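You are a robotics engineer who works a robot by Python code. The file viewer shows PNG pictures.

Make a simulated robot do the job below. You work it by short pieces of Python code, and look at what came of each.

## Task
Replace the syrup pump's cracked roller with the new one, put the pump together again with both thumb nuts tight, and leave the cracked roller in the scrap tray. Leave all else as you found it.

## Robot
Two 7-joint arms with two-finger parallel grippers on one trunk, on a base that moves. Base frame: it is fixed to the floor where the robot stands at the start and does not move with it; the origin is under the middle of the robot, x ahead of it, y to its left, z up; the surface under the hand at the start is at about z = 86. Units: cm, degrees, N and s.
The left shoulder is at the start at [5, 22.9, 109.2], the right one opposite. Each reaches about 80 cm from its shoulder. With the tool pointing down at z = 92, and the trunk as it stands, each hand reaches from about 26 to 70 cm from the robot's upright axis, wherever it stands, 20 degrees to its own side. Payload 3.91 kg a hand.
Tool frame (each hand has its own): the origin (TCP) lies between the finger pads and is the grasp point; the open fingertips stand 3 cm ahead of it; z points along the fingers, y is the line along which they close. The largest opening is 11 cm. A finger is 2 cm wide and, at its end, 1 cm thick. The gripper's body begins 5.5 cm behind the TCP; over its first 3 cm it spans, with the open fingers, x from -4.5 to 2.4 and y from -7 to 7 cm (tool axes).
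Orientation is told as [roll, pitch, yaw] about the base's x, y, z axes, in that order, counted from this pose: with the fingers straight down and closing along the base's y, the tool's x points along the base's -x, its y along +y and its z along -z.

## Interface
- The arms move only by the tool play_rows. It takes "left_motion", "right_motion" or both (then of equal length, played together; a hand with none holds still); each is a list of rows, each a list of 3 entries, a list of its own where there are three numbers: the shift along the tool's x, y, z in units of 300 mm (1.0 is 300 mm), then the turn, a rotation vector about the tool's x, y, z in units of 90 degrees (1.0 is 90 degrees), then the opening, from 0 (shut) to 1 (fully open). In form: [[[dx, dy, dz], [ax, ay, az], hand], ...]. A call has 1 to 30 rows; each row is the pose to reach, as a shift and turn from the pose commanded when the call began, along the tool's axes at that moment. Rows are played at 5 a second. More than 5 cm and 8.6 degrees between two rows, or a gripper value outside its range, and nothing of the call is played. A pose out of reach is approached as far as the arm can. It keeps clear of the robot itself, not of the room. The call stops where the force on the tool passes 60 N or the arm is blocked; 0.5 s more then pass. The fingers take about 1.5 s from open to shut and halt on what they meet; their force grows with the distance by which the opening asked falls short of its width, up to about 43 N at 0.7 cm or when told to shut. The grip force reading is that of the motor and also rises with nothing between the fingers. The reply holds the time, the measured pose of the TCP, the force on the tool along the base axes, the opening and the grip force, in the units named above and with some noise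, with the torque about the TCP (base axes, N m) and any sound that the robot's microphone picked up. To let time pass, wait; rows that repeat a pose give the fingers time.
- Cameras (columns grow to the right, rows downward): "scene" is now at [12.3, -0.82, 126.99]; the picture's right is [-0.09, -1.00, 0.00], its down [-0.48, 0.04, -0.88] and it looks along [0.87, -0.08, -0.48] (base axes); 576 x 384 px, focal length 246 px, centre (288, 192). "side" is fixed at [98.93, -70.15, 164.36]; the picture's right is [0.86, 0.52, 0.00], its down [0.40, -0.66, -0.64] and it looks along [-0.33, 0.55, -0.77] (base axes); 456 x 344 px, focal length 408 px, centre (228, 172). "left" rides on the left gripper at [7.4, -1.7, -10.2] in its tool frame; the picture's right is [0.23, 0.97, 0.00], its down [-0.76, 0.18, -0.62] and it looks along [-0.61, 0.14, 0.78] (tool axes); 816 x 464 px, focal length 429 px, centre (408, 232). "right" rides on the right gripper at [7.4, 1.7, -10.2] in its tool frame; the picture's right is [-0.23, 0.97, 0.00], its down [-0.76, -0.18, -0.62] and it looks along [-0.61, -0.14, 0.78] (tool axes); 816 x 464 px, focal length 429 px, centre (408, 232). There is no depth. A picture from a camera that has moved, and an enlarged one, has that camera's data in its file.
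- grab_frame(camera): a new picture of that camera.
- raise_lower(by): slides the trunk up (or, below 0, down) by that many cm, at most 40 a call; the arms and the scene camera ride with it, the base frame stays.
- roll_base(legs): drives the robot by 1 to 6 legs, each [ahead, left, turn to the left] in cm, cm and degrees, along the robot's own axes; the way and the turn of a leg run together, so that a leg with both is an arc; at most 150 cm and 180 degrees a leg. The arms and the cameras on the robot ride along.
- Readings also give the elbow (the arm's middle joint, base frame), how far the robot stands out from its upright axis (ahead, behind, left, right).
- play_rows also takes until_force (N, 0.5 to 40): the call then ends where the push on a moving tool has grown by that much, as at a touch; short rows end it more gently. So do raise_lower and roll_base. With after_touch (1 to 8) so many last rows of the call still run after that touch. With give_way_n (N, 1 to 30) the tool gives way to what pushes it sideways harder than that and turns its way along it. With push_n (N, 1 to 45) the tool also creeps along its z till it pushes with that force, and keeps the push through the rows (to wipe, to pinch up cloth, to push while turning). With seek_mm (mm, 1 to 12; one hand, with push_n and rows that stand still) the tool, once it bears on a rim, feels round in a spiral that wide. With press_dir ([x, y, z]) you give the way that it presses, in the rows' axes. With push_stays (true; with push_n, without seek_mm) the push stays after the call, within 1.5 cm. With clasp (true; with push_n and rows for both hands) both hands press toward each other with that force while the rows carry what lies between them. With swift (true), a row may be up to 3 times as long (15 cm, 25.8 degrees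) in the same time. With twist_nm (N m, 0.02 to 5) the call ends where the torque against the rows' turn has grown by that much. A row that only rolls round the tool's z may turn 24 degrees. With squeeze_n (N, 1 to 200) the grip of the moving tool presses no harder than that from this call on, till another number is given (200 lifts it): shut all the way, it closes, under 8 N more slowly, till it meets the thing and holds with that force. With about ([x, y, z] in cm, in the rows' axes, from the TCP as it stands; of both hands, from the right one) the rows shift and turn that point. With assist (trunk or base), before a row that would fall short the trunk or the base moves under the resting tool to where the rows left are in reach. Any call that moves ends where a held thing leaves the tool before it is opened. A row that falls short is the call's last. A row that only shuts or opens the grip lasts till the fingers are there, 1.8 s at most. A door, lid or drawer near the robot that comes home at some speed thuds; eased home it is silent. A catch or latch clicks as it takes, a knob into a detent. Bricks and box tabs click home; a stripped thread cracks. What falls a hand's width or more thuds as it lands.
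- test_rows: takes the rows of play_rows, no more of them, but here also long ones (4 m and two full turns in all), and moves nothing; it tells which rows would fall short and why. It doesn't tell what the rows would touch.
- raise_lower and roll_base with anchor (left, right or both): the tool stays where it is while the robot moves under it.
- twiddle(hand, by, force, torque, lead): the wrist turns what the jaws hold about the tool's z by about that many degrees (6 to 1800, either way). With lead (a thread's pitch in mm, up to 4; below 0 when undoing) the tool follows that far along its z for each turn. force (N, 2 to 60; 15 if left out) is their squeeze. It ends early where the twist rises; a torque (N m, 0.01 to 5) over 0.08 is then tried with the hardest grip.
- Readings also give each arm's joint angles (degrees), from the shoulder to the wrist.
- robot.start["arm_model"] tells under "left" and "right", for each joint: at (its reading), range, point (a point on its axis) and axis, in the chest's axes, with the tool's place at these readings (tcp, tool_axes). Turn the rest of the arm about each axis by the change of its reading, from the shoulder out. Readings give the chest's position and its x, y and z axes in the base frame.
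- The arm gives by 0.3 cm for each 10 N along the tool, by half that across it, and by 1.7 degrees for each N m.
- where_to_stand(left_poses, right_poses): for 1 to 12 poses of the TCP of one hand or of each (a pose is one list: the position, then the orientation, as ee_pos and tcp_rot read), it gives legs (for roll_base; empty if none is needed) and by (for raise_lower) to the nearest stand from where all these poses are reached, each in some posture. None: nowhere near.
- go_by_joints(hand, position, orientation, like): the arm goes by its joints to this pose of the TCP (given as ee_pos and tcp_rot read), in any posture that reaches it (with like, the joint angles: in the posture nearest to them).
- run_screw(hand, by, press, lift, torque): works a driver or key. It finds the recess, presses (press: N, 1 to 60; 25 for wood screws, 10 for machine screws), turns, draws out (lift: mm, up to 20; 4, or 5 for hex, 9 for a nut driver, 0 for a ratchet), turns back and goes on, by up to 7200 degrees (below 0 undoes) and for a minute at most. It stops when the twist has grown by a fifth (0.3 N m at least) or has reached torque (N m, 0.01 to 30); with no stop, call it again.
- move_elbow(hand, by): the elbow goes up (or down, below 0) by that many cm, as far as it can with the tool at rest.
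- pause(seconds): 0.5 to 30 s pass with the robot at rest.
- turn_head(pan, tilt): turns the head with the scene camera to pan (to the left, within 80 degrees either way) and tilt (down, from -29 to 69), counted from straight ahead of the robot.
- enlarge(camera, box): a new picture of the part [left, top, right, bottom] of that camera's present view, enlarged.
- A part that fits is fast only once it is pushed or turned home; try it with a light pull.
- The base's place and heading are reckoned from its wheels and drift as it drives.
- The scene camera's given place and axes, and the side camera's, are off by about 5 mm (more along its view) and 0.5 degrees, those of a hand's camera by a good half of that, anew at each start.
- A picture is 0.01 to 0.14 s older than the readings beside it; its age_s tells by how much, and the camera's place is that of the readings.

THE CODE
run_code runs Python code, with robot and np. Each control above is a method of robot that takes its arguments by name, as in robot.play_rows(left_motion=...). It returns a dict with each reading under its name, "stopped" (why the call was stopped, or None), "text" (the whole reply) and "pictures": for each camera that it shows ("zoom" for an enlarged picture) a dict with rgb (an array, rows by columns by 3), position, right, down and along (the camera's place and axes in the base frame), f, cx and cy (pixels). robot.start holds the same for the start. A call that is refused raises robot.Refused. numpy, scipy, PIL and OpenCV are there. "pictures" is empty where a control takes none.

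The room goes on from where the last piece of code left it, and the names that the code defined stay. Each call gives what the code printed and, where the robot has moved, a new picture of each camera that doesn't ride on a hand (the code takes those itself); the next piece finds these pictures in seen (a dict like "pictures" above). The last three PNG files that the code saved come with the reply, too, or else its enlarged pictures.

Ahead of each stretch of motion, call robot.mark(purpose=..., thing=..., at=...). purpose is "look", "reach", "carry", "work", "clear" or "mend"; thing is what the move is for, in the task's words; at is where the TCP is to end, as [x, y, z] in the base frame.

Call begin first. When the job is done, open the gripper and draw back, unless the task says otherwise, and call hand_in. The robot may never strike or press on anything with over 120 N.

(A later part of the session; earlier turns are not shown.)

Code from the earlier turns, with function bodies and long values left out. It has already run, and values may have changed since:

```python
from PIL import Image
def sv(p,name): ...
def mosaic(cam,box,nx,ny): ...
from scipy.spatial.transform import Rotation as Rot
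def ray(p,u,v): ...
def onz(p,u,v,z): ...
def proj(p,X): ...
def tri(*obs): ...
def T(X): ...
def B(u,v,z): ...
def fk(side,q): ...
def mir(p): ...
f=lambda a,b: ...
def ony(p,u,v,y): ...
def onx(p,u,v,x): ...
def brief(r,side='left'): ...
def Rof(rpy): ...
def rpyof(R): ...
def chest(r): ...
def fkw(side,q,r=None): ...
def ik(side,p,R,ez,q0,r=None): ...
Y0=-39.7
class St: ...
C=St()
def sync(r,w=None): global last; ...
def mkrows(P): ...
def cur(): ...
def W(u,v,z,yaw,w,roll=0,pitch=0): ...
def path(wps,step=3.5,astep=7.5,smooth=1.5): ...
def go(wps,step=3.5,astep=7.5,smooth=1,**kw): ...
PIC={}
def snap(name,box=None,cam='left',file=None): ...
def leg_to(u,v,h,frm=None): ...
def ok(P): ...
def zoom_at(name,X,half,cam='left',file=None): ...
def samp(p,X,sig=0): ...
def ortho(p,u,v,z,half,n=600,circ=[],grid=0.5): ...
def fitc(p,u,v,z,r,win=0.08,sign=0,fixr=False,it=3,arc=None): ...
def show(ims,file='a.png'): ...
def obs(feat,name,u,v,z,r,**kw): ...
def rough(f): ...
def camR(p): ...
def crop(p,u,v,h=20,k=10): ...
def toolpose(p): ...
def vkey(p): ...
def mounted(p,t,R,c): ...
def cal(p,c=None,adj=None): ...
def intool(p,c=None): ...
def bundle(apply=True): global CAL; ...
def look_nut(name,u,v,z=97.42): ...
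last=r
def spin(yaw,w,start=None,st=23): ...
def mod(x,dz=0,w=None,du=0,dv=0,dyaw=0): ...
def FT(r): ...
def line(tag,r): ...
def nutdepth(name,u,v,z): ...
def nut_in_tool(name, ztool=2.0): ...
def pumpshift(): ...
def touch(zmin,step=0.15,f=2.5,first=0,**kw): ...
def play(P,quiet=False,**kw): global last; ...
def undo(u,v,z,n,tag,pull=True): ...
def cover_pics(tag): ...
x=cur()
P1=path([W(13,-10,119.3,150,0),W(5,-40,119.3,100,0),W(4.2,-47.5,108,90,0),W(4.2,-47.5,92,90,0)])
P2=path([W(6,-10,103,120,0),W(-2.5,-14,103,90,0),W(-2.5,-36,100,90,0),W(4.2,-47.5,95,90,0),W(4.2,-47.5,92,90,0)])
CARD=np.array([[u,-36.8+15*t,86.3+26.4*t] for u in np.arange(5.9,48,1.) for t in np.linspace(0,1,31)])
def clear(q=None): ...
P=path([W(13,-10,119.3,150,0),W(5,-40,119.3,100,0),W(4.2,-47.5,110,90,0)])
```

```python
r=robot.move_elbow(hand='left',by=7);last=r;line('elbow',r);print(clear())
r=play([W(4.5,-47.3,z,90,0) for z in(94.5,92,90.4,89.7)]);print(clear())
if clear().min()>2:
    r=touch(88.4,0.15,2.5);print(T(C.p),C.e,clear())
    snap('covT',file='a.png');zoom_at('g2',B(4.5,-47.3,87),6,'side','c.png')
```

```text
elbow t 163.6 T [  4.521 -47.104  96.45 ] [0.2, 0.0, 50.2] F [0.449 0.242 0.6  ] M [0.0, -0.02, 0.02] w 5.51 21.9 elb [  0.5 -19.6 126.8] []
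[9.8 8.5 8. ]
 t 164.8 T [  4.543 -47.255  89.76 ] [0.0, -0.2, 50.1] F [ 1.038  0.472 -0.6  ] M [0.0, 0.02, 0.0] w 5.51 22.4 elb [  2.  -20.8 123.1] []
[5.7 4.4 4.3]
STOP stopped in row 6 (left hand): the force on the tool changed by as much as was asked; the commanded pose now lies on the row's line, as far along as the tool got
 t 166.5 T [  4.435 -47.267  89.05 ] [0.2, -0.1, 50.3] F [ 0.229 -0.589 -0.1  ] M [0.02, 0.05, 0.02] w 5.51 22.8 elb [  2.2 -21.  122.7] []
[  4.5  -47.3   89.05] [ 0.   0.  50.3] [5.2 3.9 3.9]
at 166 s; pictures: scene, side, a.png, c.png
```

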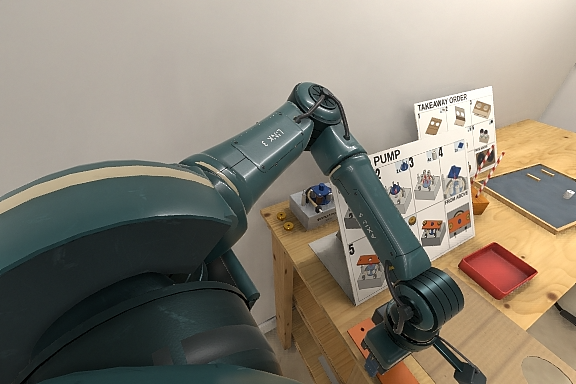

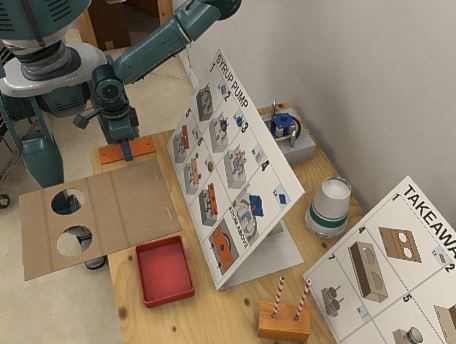

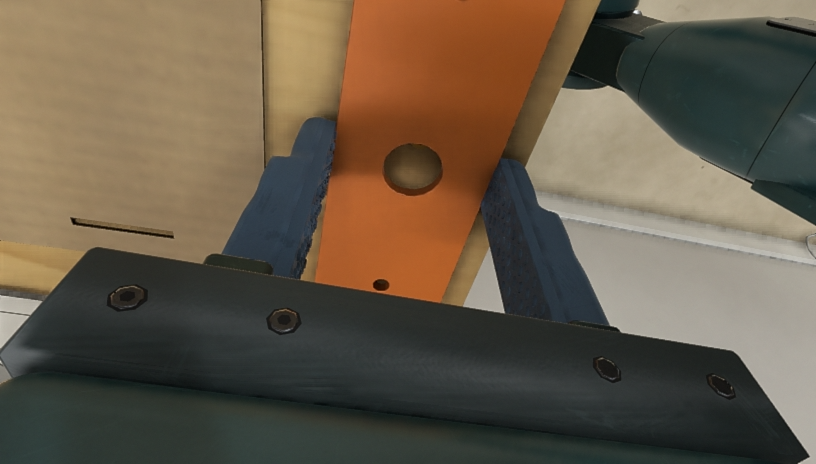

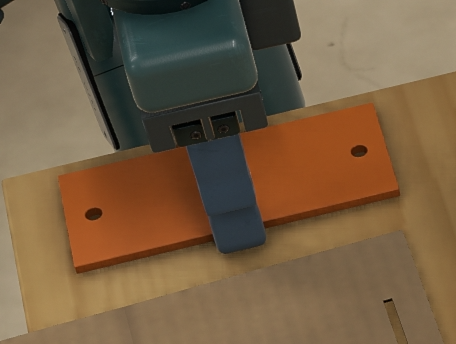

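```python
robot.mark(purpose='clear',thing='pump cover',at=list(B(4.5,-47.3,93)))
play([mod(cur(),w=6.5)],quiet=True);snap('covT2');zoom_at('covTs',B(4.5,-47.3,87),6,'side')
robot.mark(purpose='reach',thing='rotor cap',at=list(B(15.45,-9,98.7)))
P=path([W(4.5,-47.3,95,90,6.5),W(5,-46.5,110,90,6),W(8,-39,119,105,5),W(15,-11,119,155,3),W(15.45,-9.05,103,180.6,2.8)],step=4)
print(len(P))
if ok(P):
    play(P);snap('k1',file='a.png');zoom_at('k1z',B(15.45,-9,95),3.0,file='b.png');zoom_at('g2',B(15.45,-9,94),4,'side','c.png');print(clear())
```

```text
22
 t 171.9 T [ 15.478  -8.686 103.01 ] [-0.1, 0.1, 140.9] F [-0.501 -0.806  0.6  ] M [0.02, 0.02, -0.03] w 2.93 0.0 elb [-14.5  -8.7 125.6] []
[20.7 20.6 11. ]
at 172 s; pictures: scene, side, a.png, b.png, c.png
```

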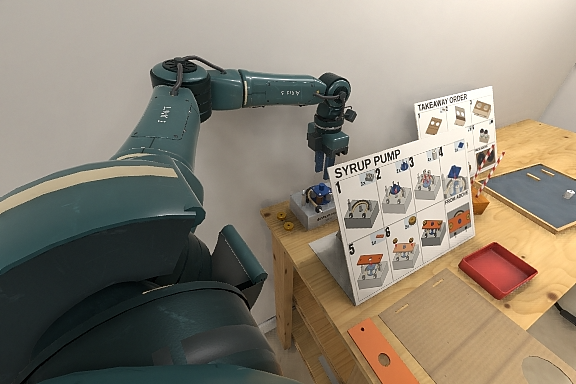

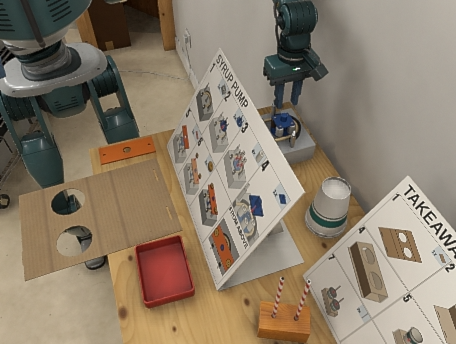

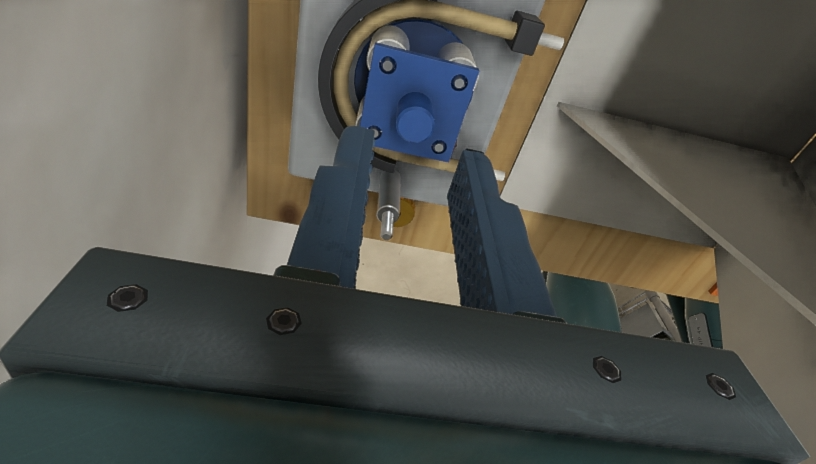

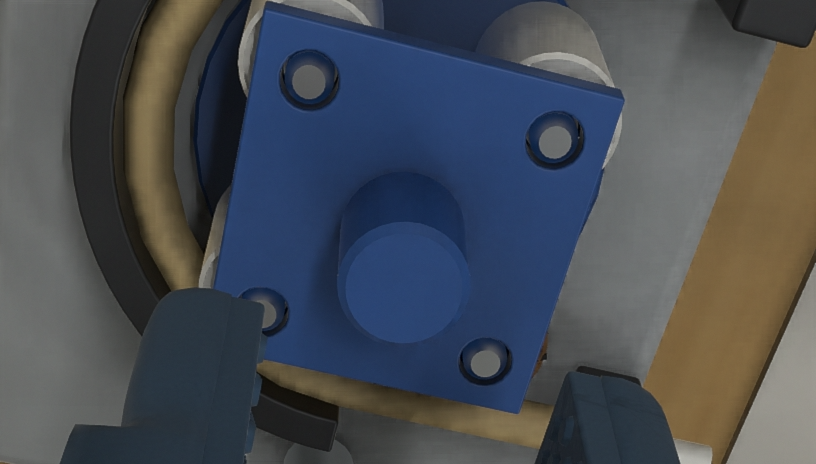

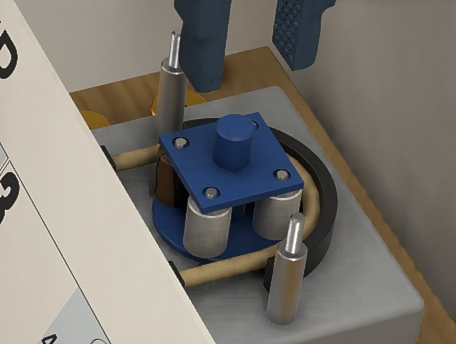

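```python
def axis_at(p,z):
    q=cal(p);return T(q['t']+q['R'][:,2]*(q['t'][2]-z))
f=fitc(PIC['k1z'],*T(onz(cal(PIC['k1z']),405,287,96.95))[:2],96.95,0.71,win=0.04);print(f,axis_at(PIC['k1z'],96.3))
d=f[:2]-axis_at(PIC['k1z'],96.3)[:2]
x=mod(cur(),du=d[0]*.7,dv=d[1]*.7)
play([mod(x,z-x[2],w=2.5) for z in(101.3,99.8,99,98.65)])
p=snap('k2z',[308,110,508,224]);print(T(cal(p)['t']),axis_at(p,96.3),fitc(p,f[0],f[1],96.95,0.71,win=0.05))
show([ortho(PIC['k1z'],15.45,-9,95.15,3),ortho(p,15.45,-9,96.95,2,circ=[(*axis_at(p,96.3)[:2],0.71)])])
```

```text
[15.509 -8.92   0.694  0.001] [15.445 -8.799 96.3  ]
 t 173.0 T [15.494 -8.972 98.64 ] [-0.2, 0.1, 140.9] F [-0.27  -0.614  0.8  ] M [0.01, 0.02, 0.02] w 2.53 0.0 elb [-13.8  -8.8 124.6] []
[15.476 -9.025 98.678] [15.479 -9.016 96.3  ] [15.539 -8.959  0.689  0.002]
at 173 s; pictures: scene, side, a.png
```

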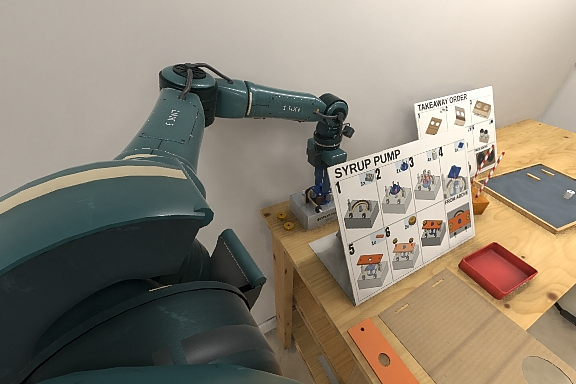

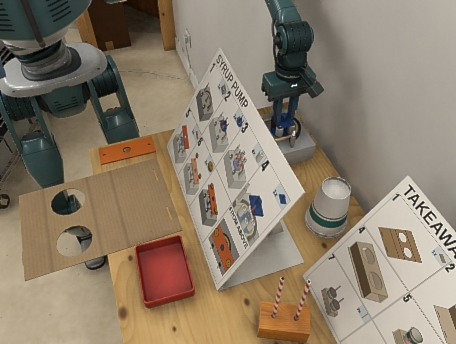

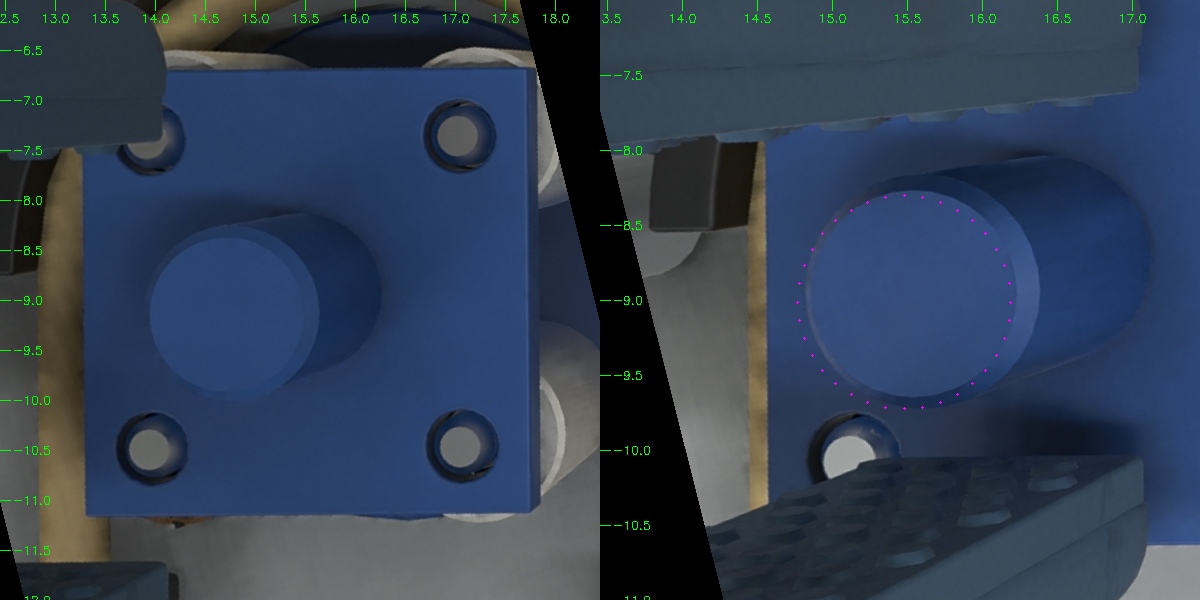

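```python
x=mod(cur(),w=0,du=.04,dv=.05);play([x]*5,squeeze_n=15)
snap('cap0',[298,90,538,226]);snap('cap0s',[250,95,326,152],'side')
robot.mark(purpose='carry',thing='rotor cap',at=list(B(3.8,-15,89.8)))
x=cur();r=play([mod(x,a) for a in(.25,.5,.9,1.5,2.2,3)],until_force=6)
snap('cap1',[298,90,538,226]);snap('cap1s',[250,95,326,152],'side')
show([PIC['cap0']['rgb'],PIC['cap1']['rgb']]);show([PIC['cap0s']['rgb'],PIC['cap1s']['rgb']],'b.png')
P=path([W(13,-10.5,103.3,180,0),W(4.2,-14.8,103,180,0),W(3.8,-15,97,180,0),W(3.8,-15,90.8,180,0)],step=3);print(ok(P))
```

```text
t 175.0 T [15.471 -8.913 98.87 ] [-0.2, 0.0, 140.9] F [ 0.364  0.328 -0.1  ] M [0.03, 0.01, 0.02] w 1.48 12.2 elb [-13.8  -8.8 124.6] []
 t 176.8 T [ 15.614  -9.054 101.73 ] [-0.2, 0.1, 140.9] F [ 0.166 -0.512  0.6  ] M [-0.01, 0.04, -0.04] w 1.48 12.8 elb [-14.2  -9.  125.3] []
True
at 177 s; pictures: scene, side, a.png, b.png
```

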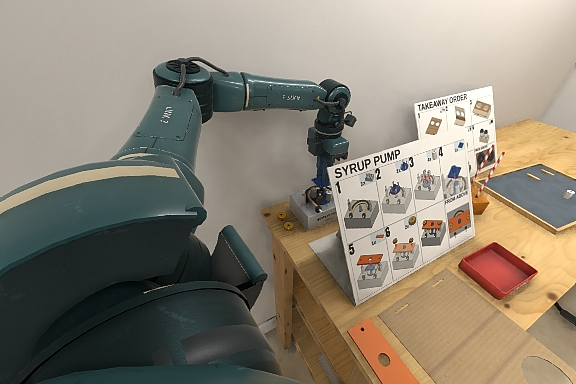

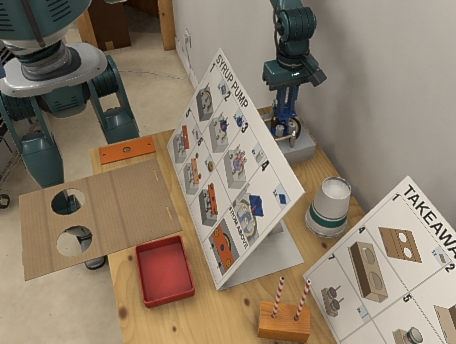

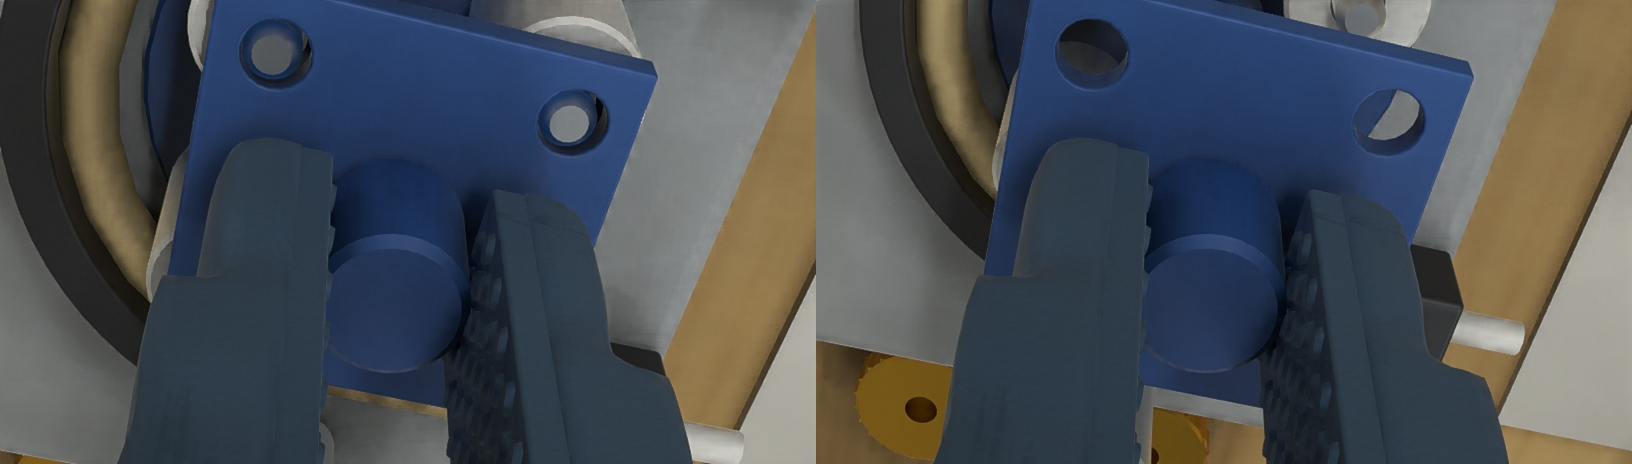

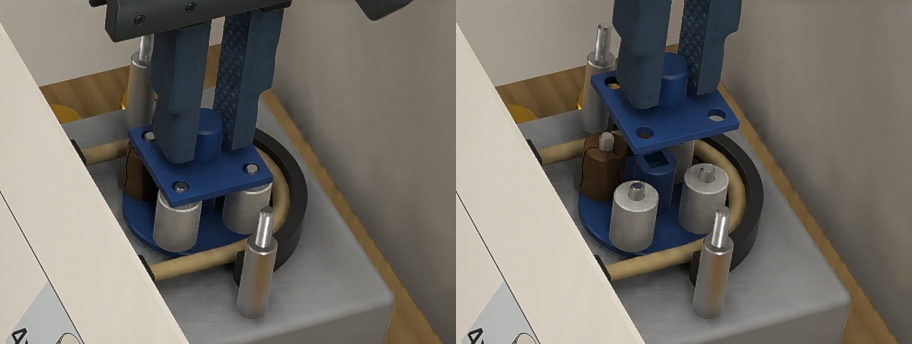

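```python
P=path([W(13,-10,103.3,180,0),W(4.0,-12.3,103,180,0),W(3.8,-13,99,180,0),W(3.8,-15.1,94,180,0),W(3.8,-15.1,90.7,180,0)],step=3)
if ok(P):
    r=play(P);print(clear(),r['left_joint angles'])
    if not r['stopped']:
        r=touch(89.2,0.15,2.5);print(T(C.p),clear())
    snap('h',file='a.png');zoom_at('g2',B(4,-13,88),5,'scene','c.png')
```

```text
t 179.4 T [  3.735 -15.004  90.74 ] [0.1, 0.0, 140.5] F [0.065 0.704 0.1  ] M [0.0, 0.01, 0.02] w 1.48 12.7 elb [-22.8  -7.1 120.9] []
[25.  26.7  2.8] [101.5, 84.5, -124.5, 111.3, -97.6, 68.1, 20.7]
STOP stopped in row 7 (left hand): the force on the tool changed by as much as was asked; the commanded pose now lies on the row's line, as far along as the tool got
 t 181.2 T [  3.902 -15.048  90.02 ] [0.0, 0.1, 140.5] F [-0.781  0.001  0.5  ] M [0.02, -0.02, -0.01] w 1.48 12.4 elb [-22.7  -7.  120.9] []
[  3.8  -15.1   90.02] [24.9 26.5  3.1]
at 181 s; pictures: scene, side, a.png, c.png
```

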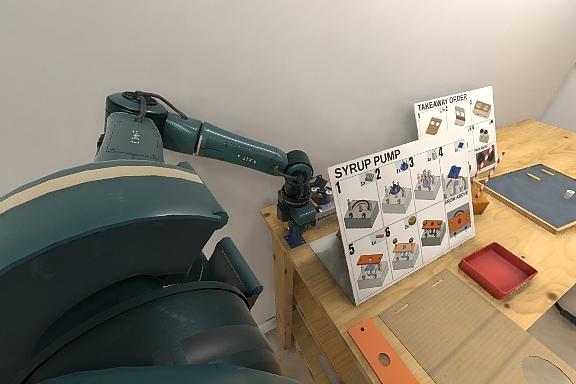

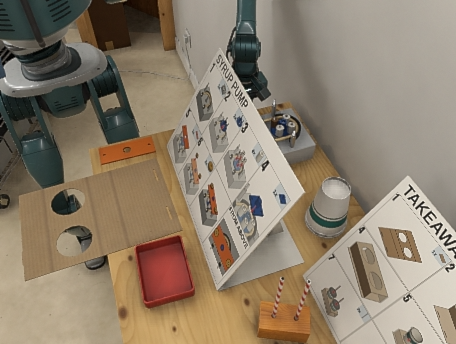

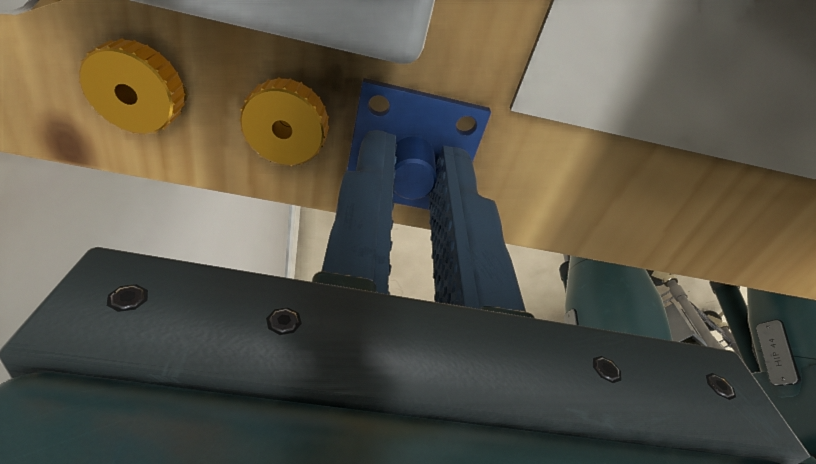

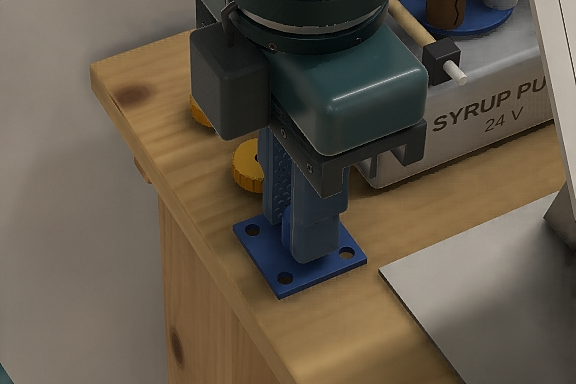

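```python
robot.mark(purpose='clear',thing='rotor cap',at=list(B(3.8,-15.1,93)))
play([mod(cur(),w=2.7,dz=-.05)],quiet=True);snap('capT');snap('capTz',[298,90,538,226])
robot.mark(purpose='reach',thing='cracked roller',at=list(B(13.85,-10.6,96.5)))
P=path([W(3.8,-15.1,94,180,2.7),W(3.8,-13,99,182,2.7),W(4.5,-12,102.3,190,2.7),W(12,-10.7,102.3,220,2.7),W(13.85,-10.65,100.3,225,2.7)],step=3)
if ok(P):
    play(P);snap('r1',file='a.png');zoom_at('r1z',B(14.8,-9.7,94.5),3.0,file='b.png');zoom_at('g2',B(14,-10,95),3,'scene','c.png')
    print(axis_at(PIC['r1'],94))
```

```text
t 184.6 T [ 13.944 -10.596 100.39 ] [0.3, -0.2, -174.7] F [-0.666 -0.293  0.   ] M [0.02, -0.02, 0.0] w 2.72 0.1 elb [-15.6  -8.1 123.6] []
[ 13.98  -10.697  94.   ]
at 185 s; pictures: scene, side, a.png, b.png, c.png
```

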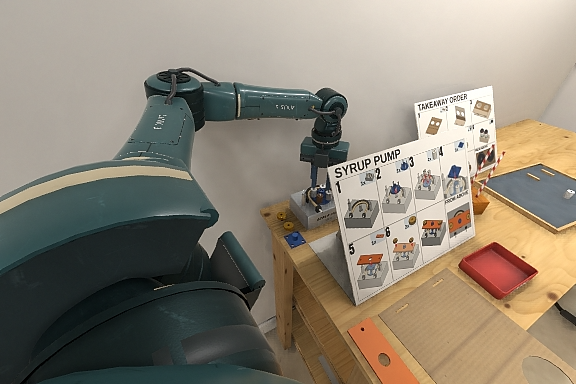

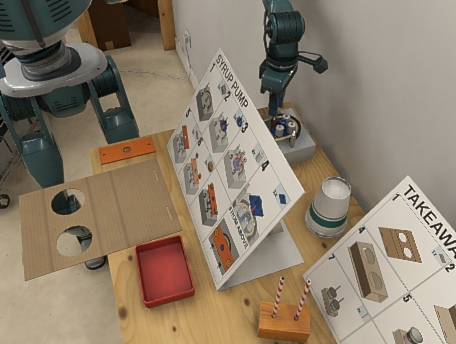

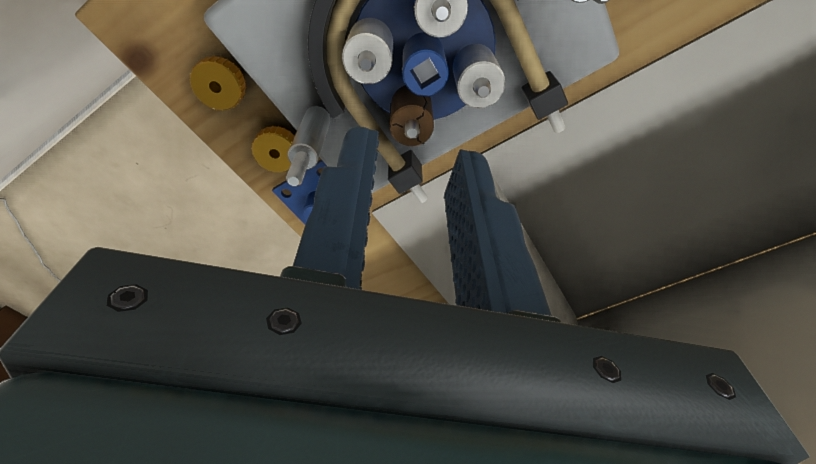

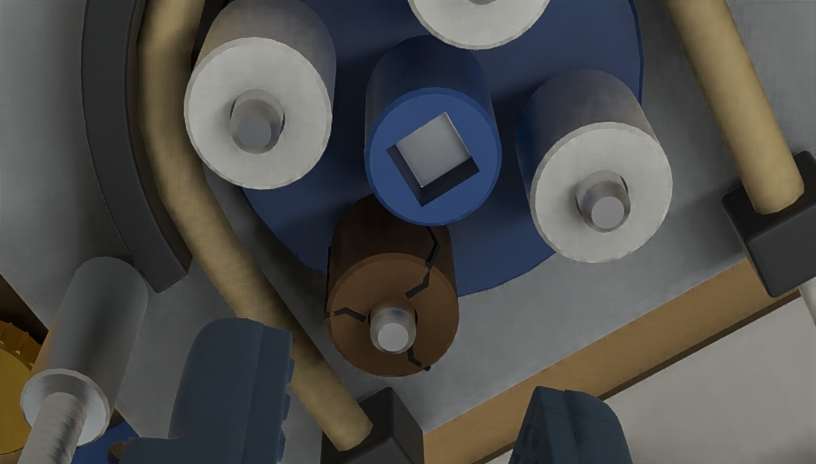

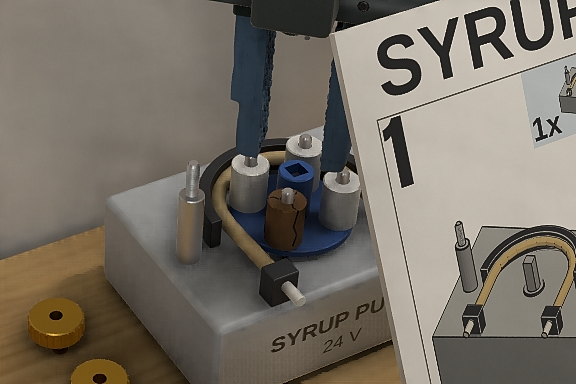

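```python
r1z=cal(PIC['r1z']);g=PIC['g2']
print('pin',[ (T(x[0]),x[1]) for x in [tri((r1z,393,337),(cal(PIC['k1z']),485,363)),tri((r1z,607,212),(cal(PIC['k1z']),555,141),(cal(PIC['cap0']),569,125)),tri((r1z,255,133),(cal(PIC['k1z']),261,314))]])
for n,a,b in [('pin',(393,337),(288.5,191.5)),('race end',(187,274),(218,222)),('race end2',(160,293),(207,226)),('clamp',(389,388),(282,258)),('hub',(433,159),(296,169.5))]:
    X,e=tri((r1z,*a),(g,*b));print(n,T(X),e)
for z in(94.5,94.7):
    out=[fitc(r1z,*T(onz(r1z,a,b,z))[:2],z,0.9,win=0.1) for a,b in[(259,113),(601,193)]];print(z,out,np.linalg.norm(out[0][:2]-out[1][:2]))
show([ortho(r1z,14.3,-9.9,94.6,3.2,800)])
```

```text
pin [(array([ 14.131, -10.417,  95.531]), array([0.008, 0.008])), (array([ 17.155, -10.412,  95.386]), array([0.036, 0.012, 0.044])), (array([14.123, -7.385, 95.595]), array([0.018, 0.018]))]
pin [ 13.923 -10.391  95.337] [0.192 0.192]
race end [11.346 -8.818 93.28 ] [0.312 0.312]
race end2 [10.79  -8.828 93.238] [0.358 0.358]
clamp [ 12.804 -12.021  92.987] [0.266 0.266]
hub [15.45  -8.797 94.986] [0.205 0.205]
94.5 [array([13.994, -7.495,  0.901,  0.002]), array([ 17.137, -10.576,   0.9  ,   0.002])] 4.401400649912825
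94.7 [array([14.04 , -7.453,  0.889,  0.002]), array([ 17.145, -10.496,   0.889,   0.002])] 4.347221851323665
at 185 s; pictures: a.png
```

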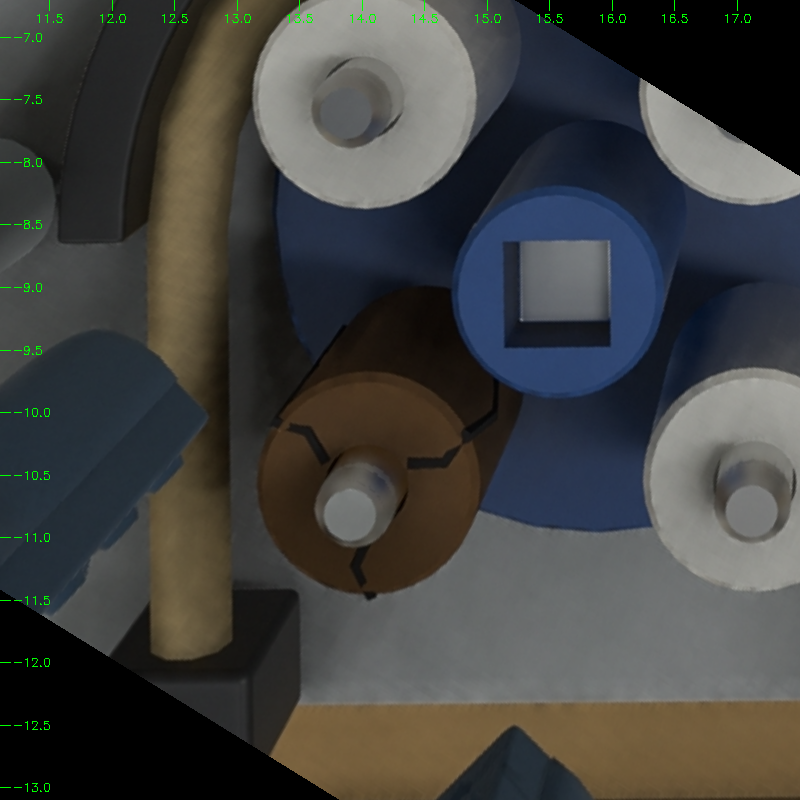

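```python
x=mod(cur(),du=-.03,dv=0)
r=play([mod(x,z-x[2],w=2.7) for z in(99,98,97.3,96.8,96.55)],until_force=4)
p=snap('r2z',[298,90,538,226]);print(T(cal(p)['t']),axis_at(p,94),fitc(p,14.03,-10.6,94.5,0.9,win=0.12))
show([ortho(p,14,-10.3,94.5,2.8,600,circ=[(*axis_at(p,94)[:2],0.9)])]);zoom_at('g2',B(14,-10,95),3,'scene','c.png');sv(p,'b.png')
```

```text
t 186.5 T [ 13.804 -10.505  96.67 ] [0.4, -0.1, -174.8] F [ 0.179 -0.372 -0.5  ] M [0.0, 0.01, 0.02] w 2.72 0.1 elb [-15.4  -8.2 122.6] []
[ 13.836 -10.5    96.635] [ 13.844 -10.516  94.   ] [ 14.014 -10.446   0.893   0.002]
at 187 s; pictures: scene, side, a.png, c.png, b.png
```

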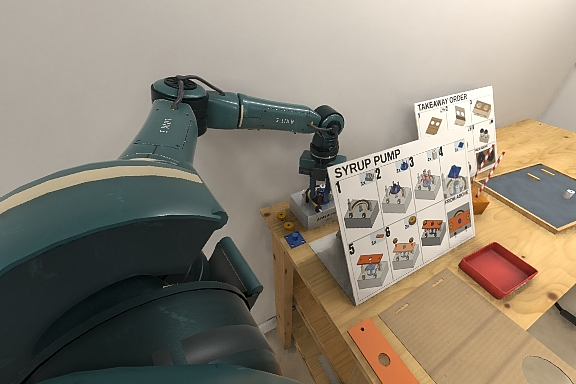

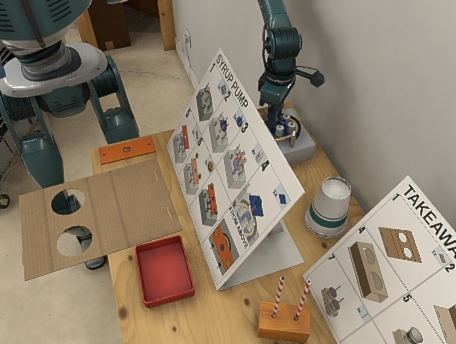

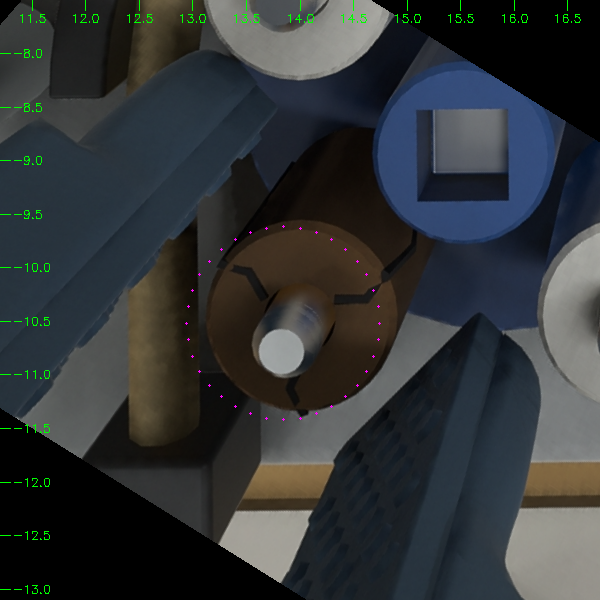

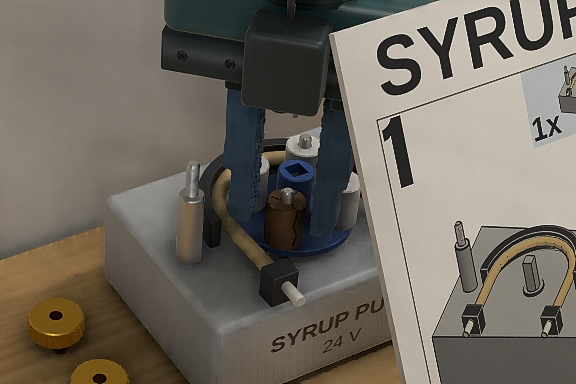

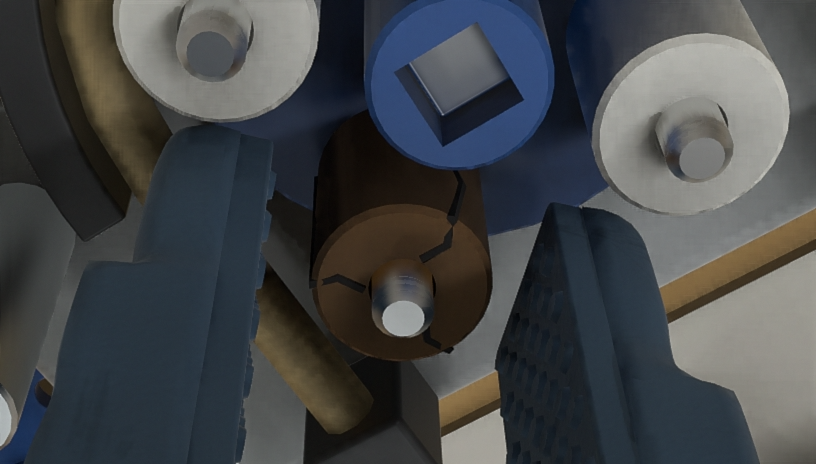

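```python
x=mod(cur(),w=0,du=.05,dv=-.05);play([x]*5,squeeze_n=14)
snap('rol0',[298,90,538,226]);snap('rol0f');snap('rol0s',[250,95,326,152],'side');snap('rol0c',[265,165,361,229],'scene');ROL=cur()
robot.mark(purpose='carry',thing='cracked roller',at=list(B(41.6,-46.3,91)))
x=cur();r=play([mod(x,a) for a in(.3,.7,1.2,1.8,2.4,3,3.6,4.2)],until_force=5)
snap('rol1',[298,90,538,226]);snap('rol1f');snap('rol1s',[250,95,326,152],'side');snap('rol1c',[265,165,361,229],'scene')
show([PIC['rol0']['rgb'],PIC['rol1']['rgb']]);show([PIC['rol0s']['rgb'],PIC['rol1s']['rgb']],'b.png');show([PIC['rol0c']['rgb'],PIC['rol1c']['rgb']],'c.png')
```

```text
t 188.5 T [ 13.883 -10.569  96.75 ] [0.4, -0.1, -174.8] F [-0.009  0.136  0.03 ] M [-0.01, 0.0, -0.04] w 1.71 12.0 elb [-15.4  -8.  122.6] []
 t 190.7 T [ 13.824 -10.514 101.02 ] [0.4, 0.0, -174.8] F [-0.372 -0.179 -1.   ] M [0.02, -0.02, -0.01] w 1.71 11.8 elb [-15.9  -8.3 123.6] []
at 191 s; pictures: scene, side, a.png, b.png, c.png
```

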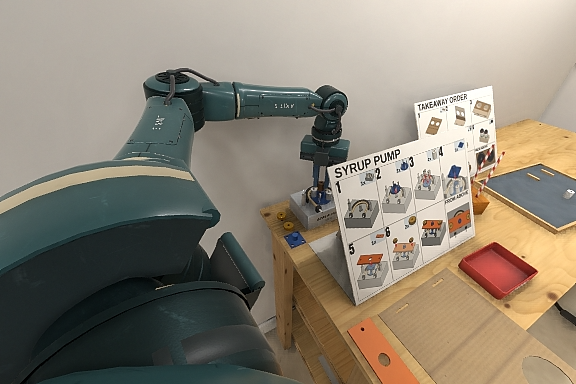

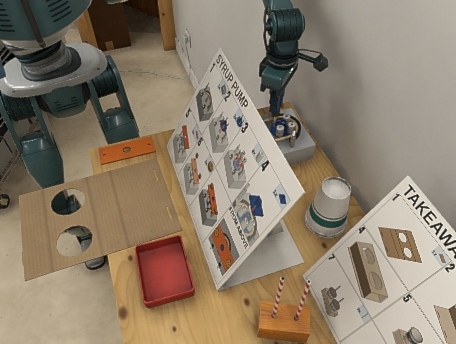

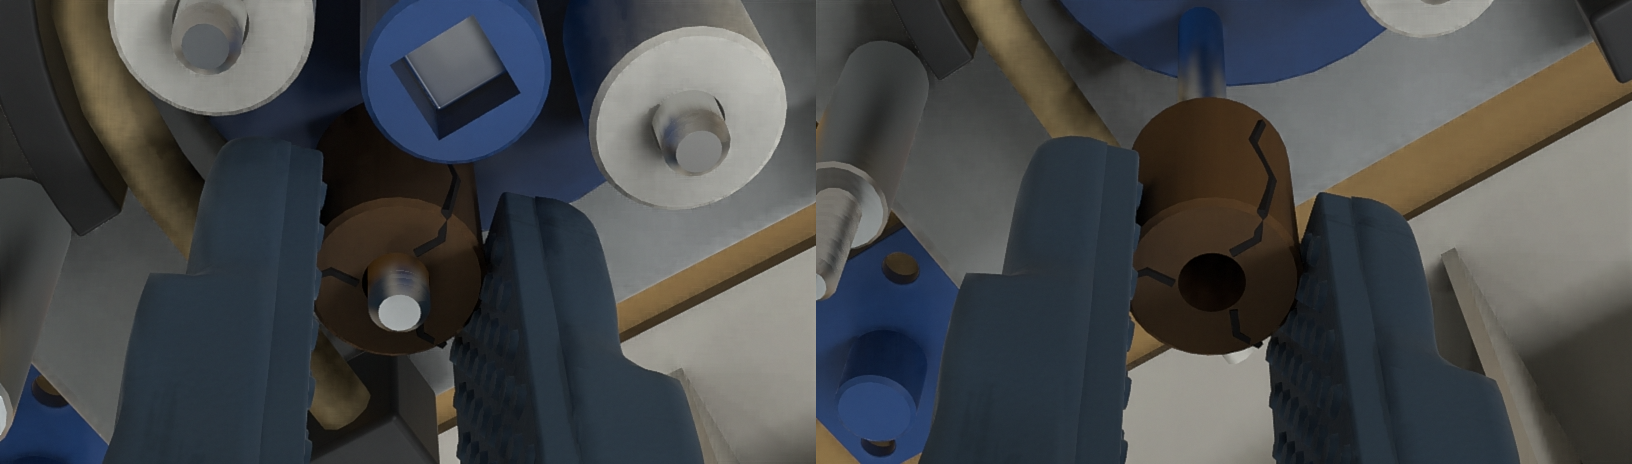

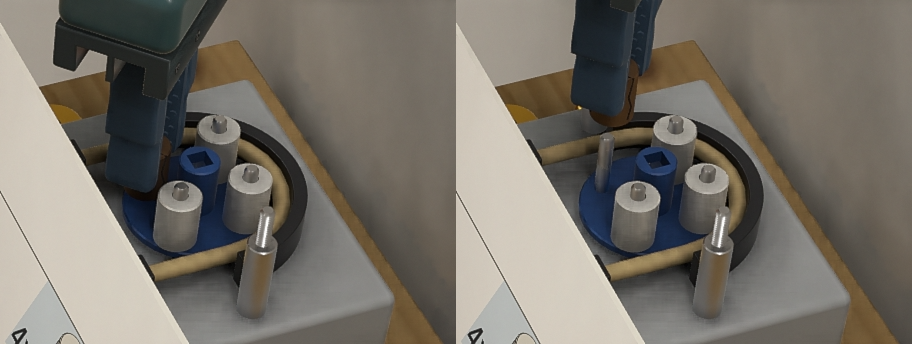

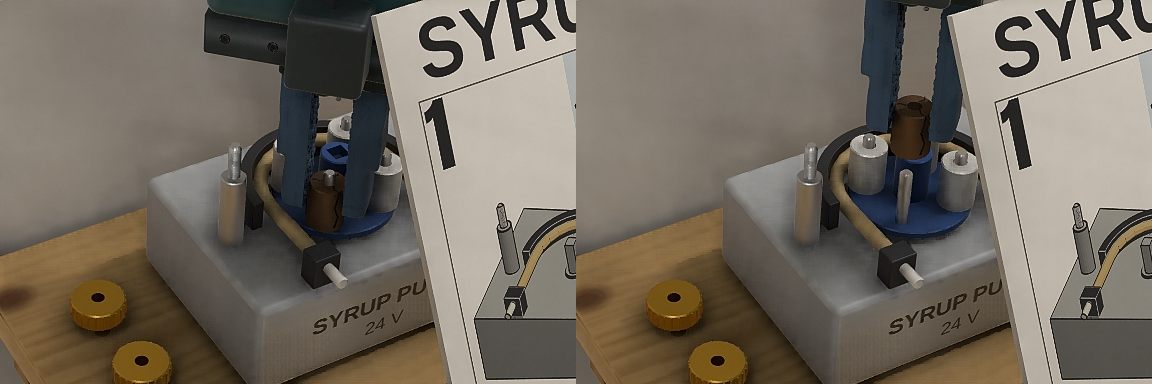

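```python
HOME=list(last['robot x, y, heading']);snap('homeScene',None,'scene');HOMEr=last
for i,bx in enumerate([[250,170,346,234],[320,140,416,204],[330,270,426,334],[340,310,436,374],[440,230,536,294]]):snap(f'home{i}',bx,'scene')
P=path([W(13.85,-10.8,112,225,0),W(14,-13,119.5,225,0)])
if ok(P):
    play(P);snap('homeTop');TOPr=last;TOP=cur()
    a=leg_to(-26.5,-86,7.6);f1=[*B(-26.5,-86,0)[:2],7.6+Y0]
    b=leg_to(-13,-104,18,f1);f2=[*B(-13,-104,0)[:2],18+Y0]
    c=leg_to(15,-108,30,f2);print(a,b,c)
    def drive(legs):
        global last
        b0=np.array(last['robot x, y, heading']);r0=last;r=robot.roll_base(legs=legs);last=r
        off=C.p-np.array(r0['left_ee_pos']);dh=r['robot x, y, heading'][2]-b0[2]
        C.p=np.array(r['left_ee_pos'])+Rot.from_euler('z',dh,degrees=True).apply(off);C.e[2]+=(r['left_tcp_rot'][2]-r0['left_tcp_rot'][2]+180)%360-180
        print(r['stopped'],r['robot x, y, heading'],T([*r['robot x, y, heading'][:2],0]));line('',r);return r
    r=drive([a,b,c])
```

```text
t 192.9 T [ 14.028 -12.905 119.63 ] [0.4, -0.1, -174.8] F [-0.026 -0.282  0.3  ] M [-0.02, 0.04, 0.0] w 1.71 12.2 elb [-14.5  -9.5 129.4] []
[-3.7635355086765934, -24.059053931567874, 0.0] [9.189253222666084, -20.571822653535822, 10.399999999999999] [23.996160090417497, -15.070336860659115, 12.000000000000002]
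None [8.15, -74.93, -9.9] [  14.813 -108.094    0.   ]
 t 199.6 T [ 32.638 -47.923 119.59 ] [0.4, -0.1, -152.1] F [ 0.332 -0.244  0.   ] M [0.02, 0.0, 0.01] w 1.71 12.5 elb [  5.3 -55.7 129.2] []
at 200 s; pictures: scene, side, 344_zoom.png, 345_zoom.png, 346_zoom.png
```

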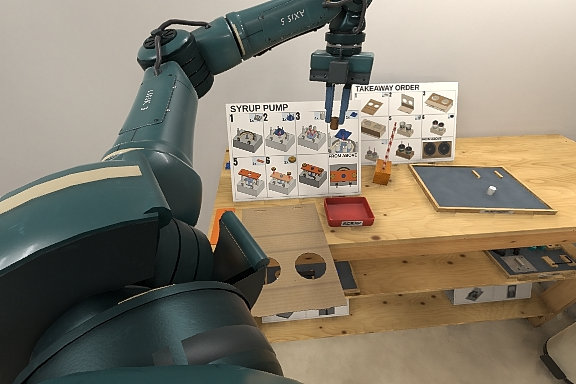

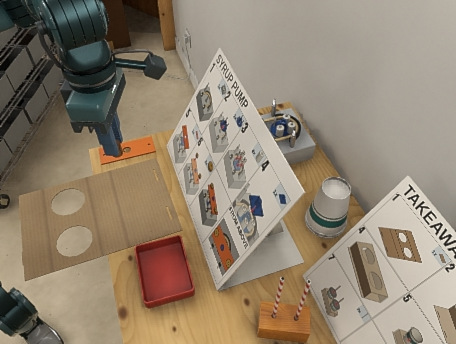

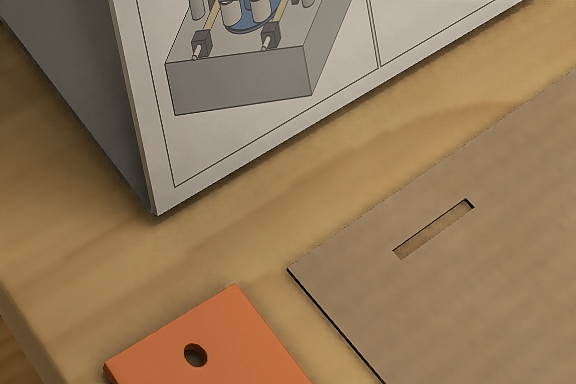

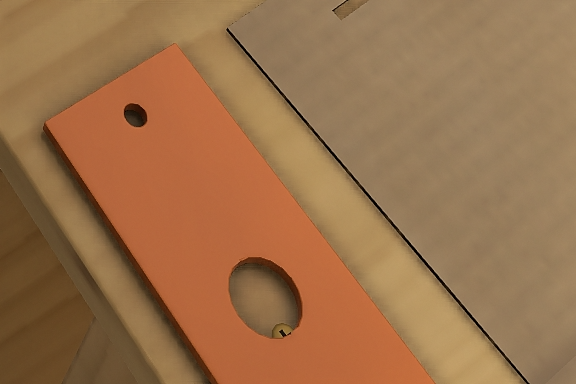

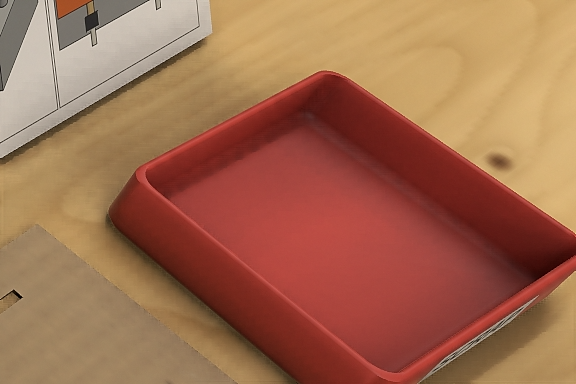

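```python
p=snap('st',[302,180,398,244],'scene','a.png');q=snap('pt',[410,150,560,250],'scene','b.png')
S=seen['scene']
print([T(onz(S,a,b,88.7)) for a,b in[(324,197),(365,196),(375,218),(328,220)]],T(onz(S,490,193,86.5)),T(onz(S,348,305,86.2)))
```

```text
[array([ 34.498, -39.052,  88.7  ]), array([ 47.53, -39.71,  88.7 ]), array([ 47.034, -49.667,  88.7  ]), array([ 33.533, -49.274,  88.7  ])] [ 91.218 -39.263  86.5  ] [ 33.023 -72.541  86.2  ]
at 200 s; pictures: a.png, b.png
```

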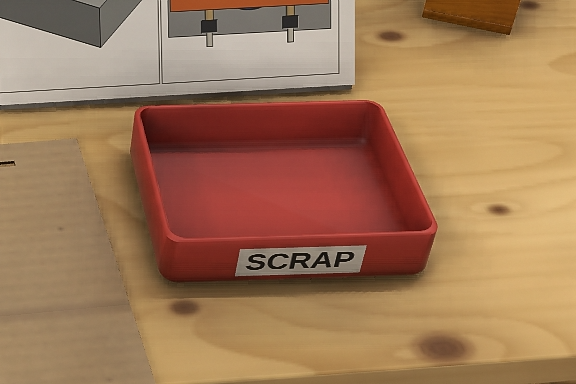

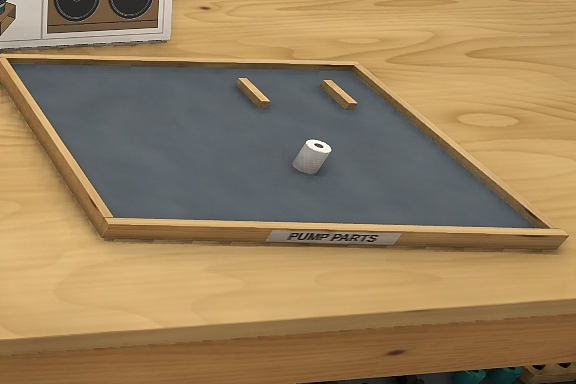

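```python
yw=C.e[2]-Y0;print(yw)
P=path([W(40.7,-45.6,102,yw,0),W(40.7,-45.6,91.8,yw,0)])
if ok(P):
    r=play(P)
    if not r['stopped']:r=touch(89.8,0.15,2.5);print(T(C.p))
    snap('h',file='a.png');snap('st',[302,180,398,244],'scene','b.png')
```

```text
247.70000000000005
 t 202.1 T [ 40.846 -45.645  91.97 ] [0.4, -0.1, -152.1] F [-0.46   0.398 -0.5  ] M [0.03, -0.02, 0.01] w 1.71 12.6 elb [ 14.  -55.4 120.3] []
STOP stopped in row 9 (left hand): the force on the tool changed by as much as was asked; the commanded pose now lies on the row's line, as far along as the tool got
 t 204.5 T [ 40.67  -45.622  90.83 ] [0.4, -0.1, -152.1] F [-0.128  0.154  0.6  ] M [0.03, 0.01, -0.02] w 1.71 11.5 elb [ 14.1 -55.4 119.8] []
[ 40.7  -45.6   90.83]
at 205 s; pictures: scene, side, a.png, b.png
```

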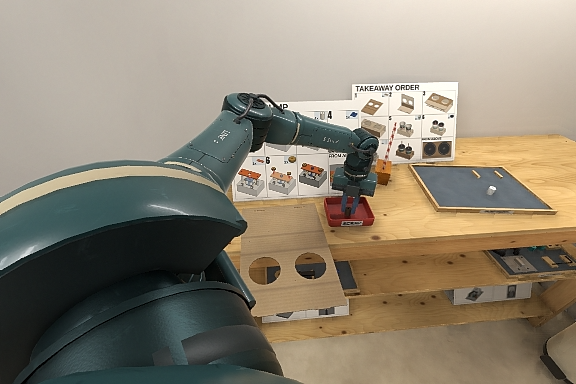

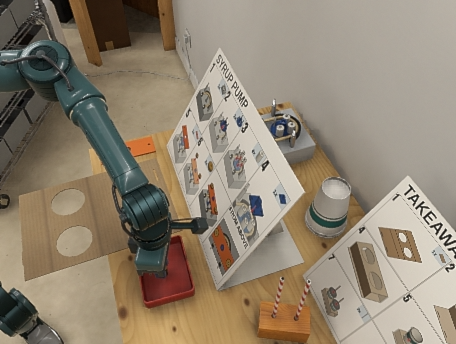

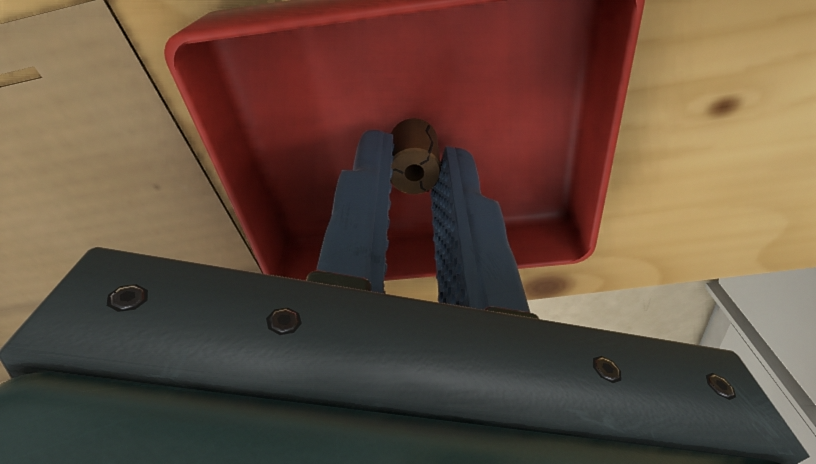

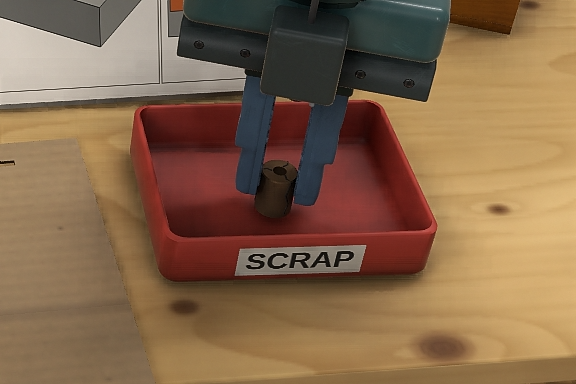

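```python
robot.mark(purpose='clear',thing='cracked roller',at=list(B(40.7,-45.6,99)))
play([mod(cur(),w=3.3)],quiet=True)
x=cur();play([mod(x,a) for a in(1,3,5.5,7.5,8.3)]);snap('st',[302,180,398,244],'scene','b.png')
robot.mark(purpose='reach',thing='new roller',at=list(B(91.3,-39.3,91)))
r=drive([leg_to(65.3,-103.2,29.8)])
snap('n1',file='a.png');
```

```text
t 206.5 T [ 40.671 -45.686  99.19 ] [0.4, -0.1, -152.1] F [-0.511  0.616  0.2  ] M [-0.01, 0.01, 0.0] w 3.27 0.1 elb [ 12.7 -54.9 123.4] []
None [49.42, -102.93, -10.2] [  64.452 -103.276    0.   ]
 t 209.6 T [ 90.677 -40.965  99.21 ] [0.3, -0.1, -152.3] F [ 0.588 -0.552 -0.1  ] M [0.0, 0.0, -0.02] w 3.27 0.1 elb [ 62.3 -50.4 123.2] []
at 210 s; pictures: scene, side, b.png, a.png
```

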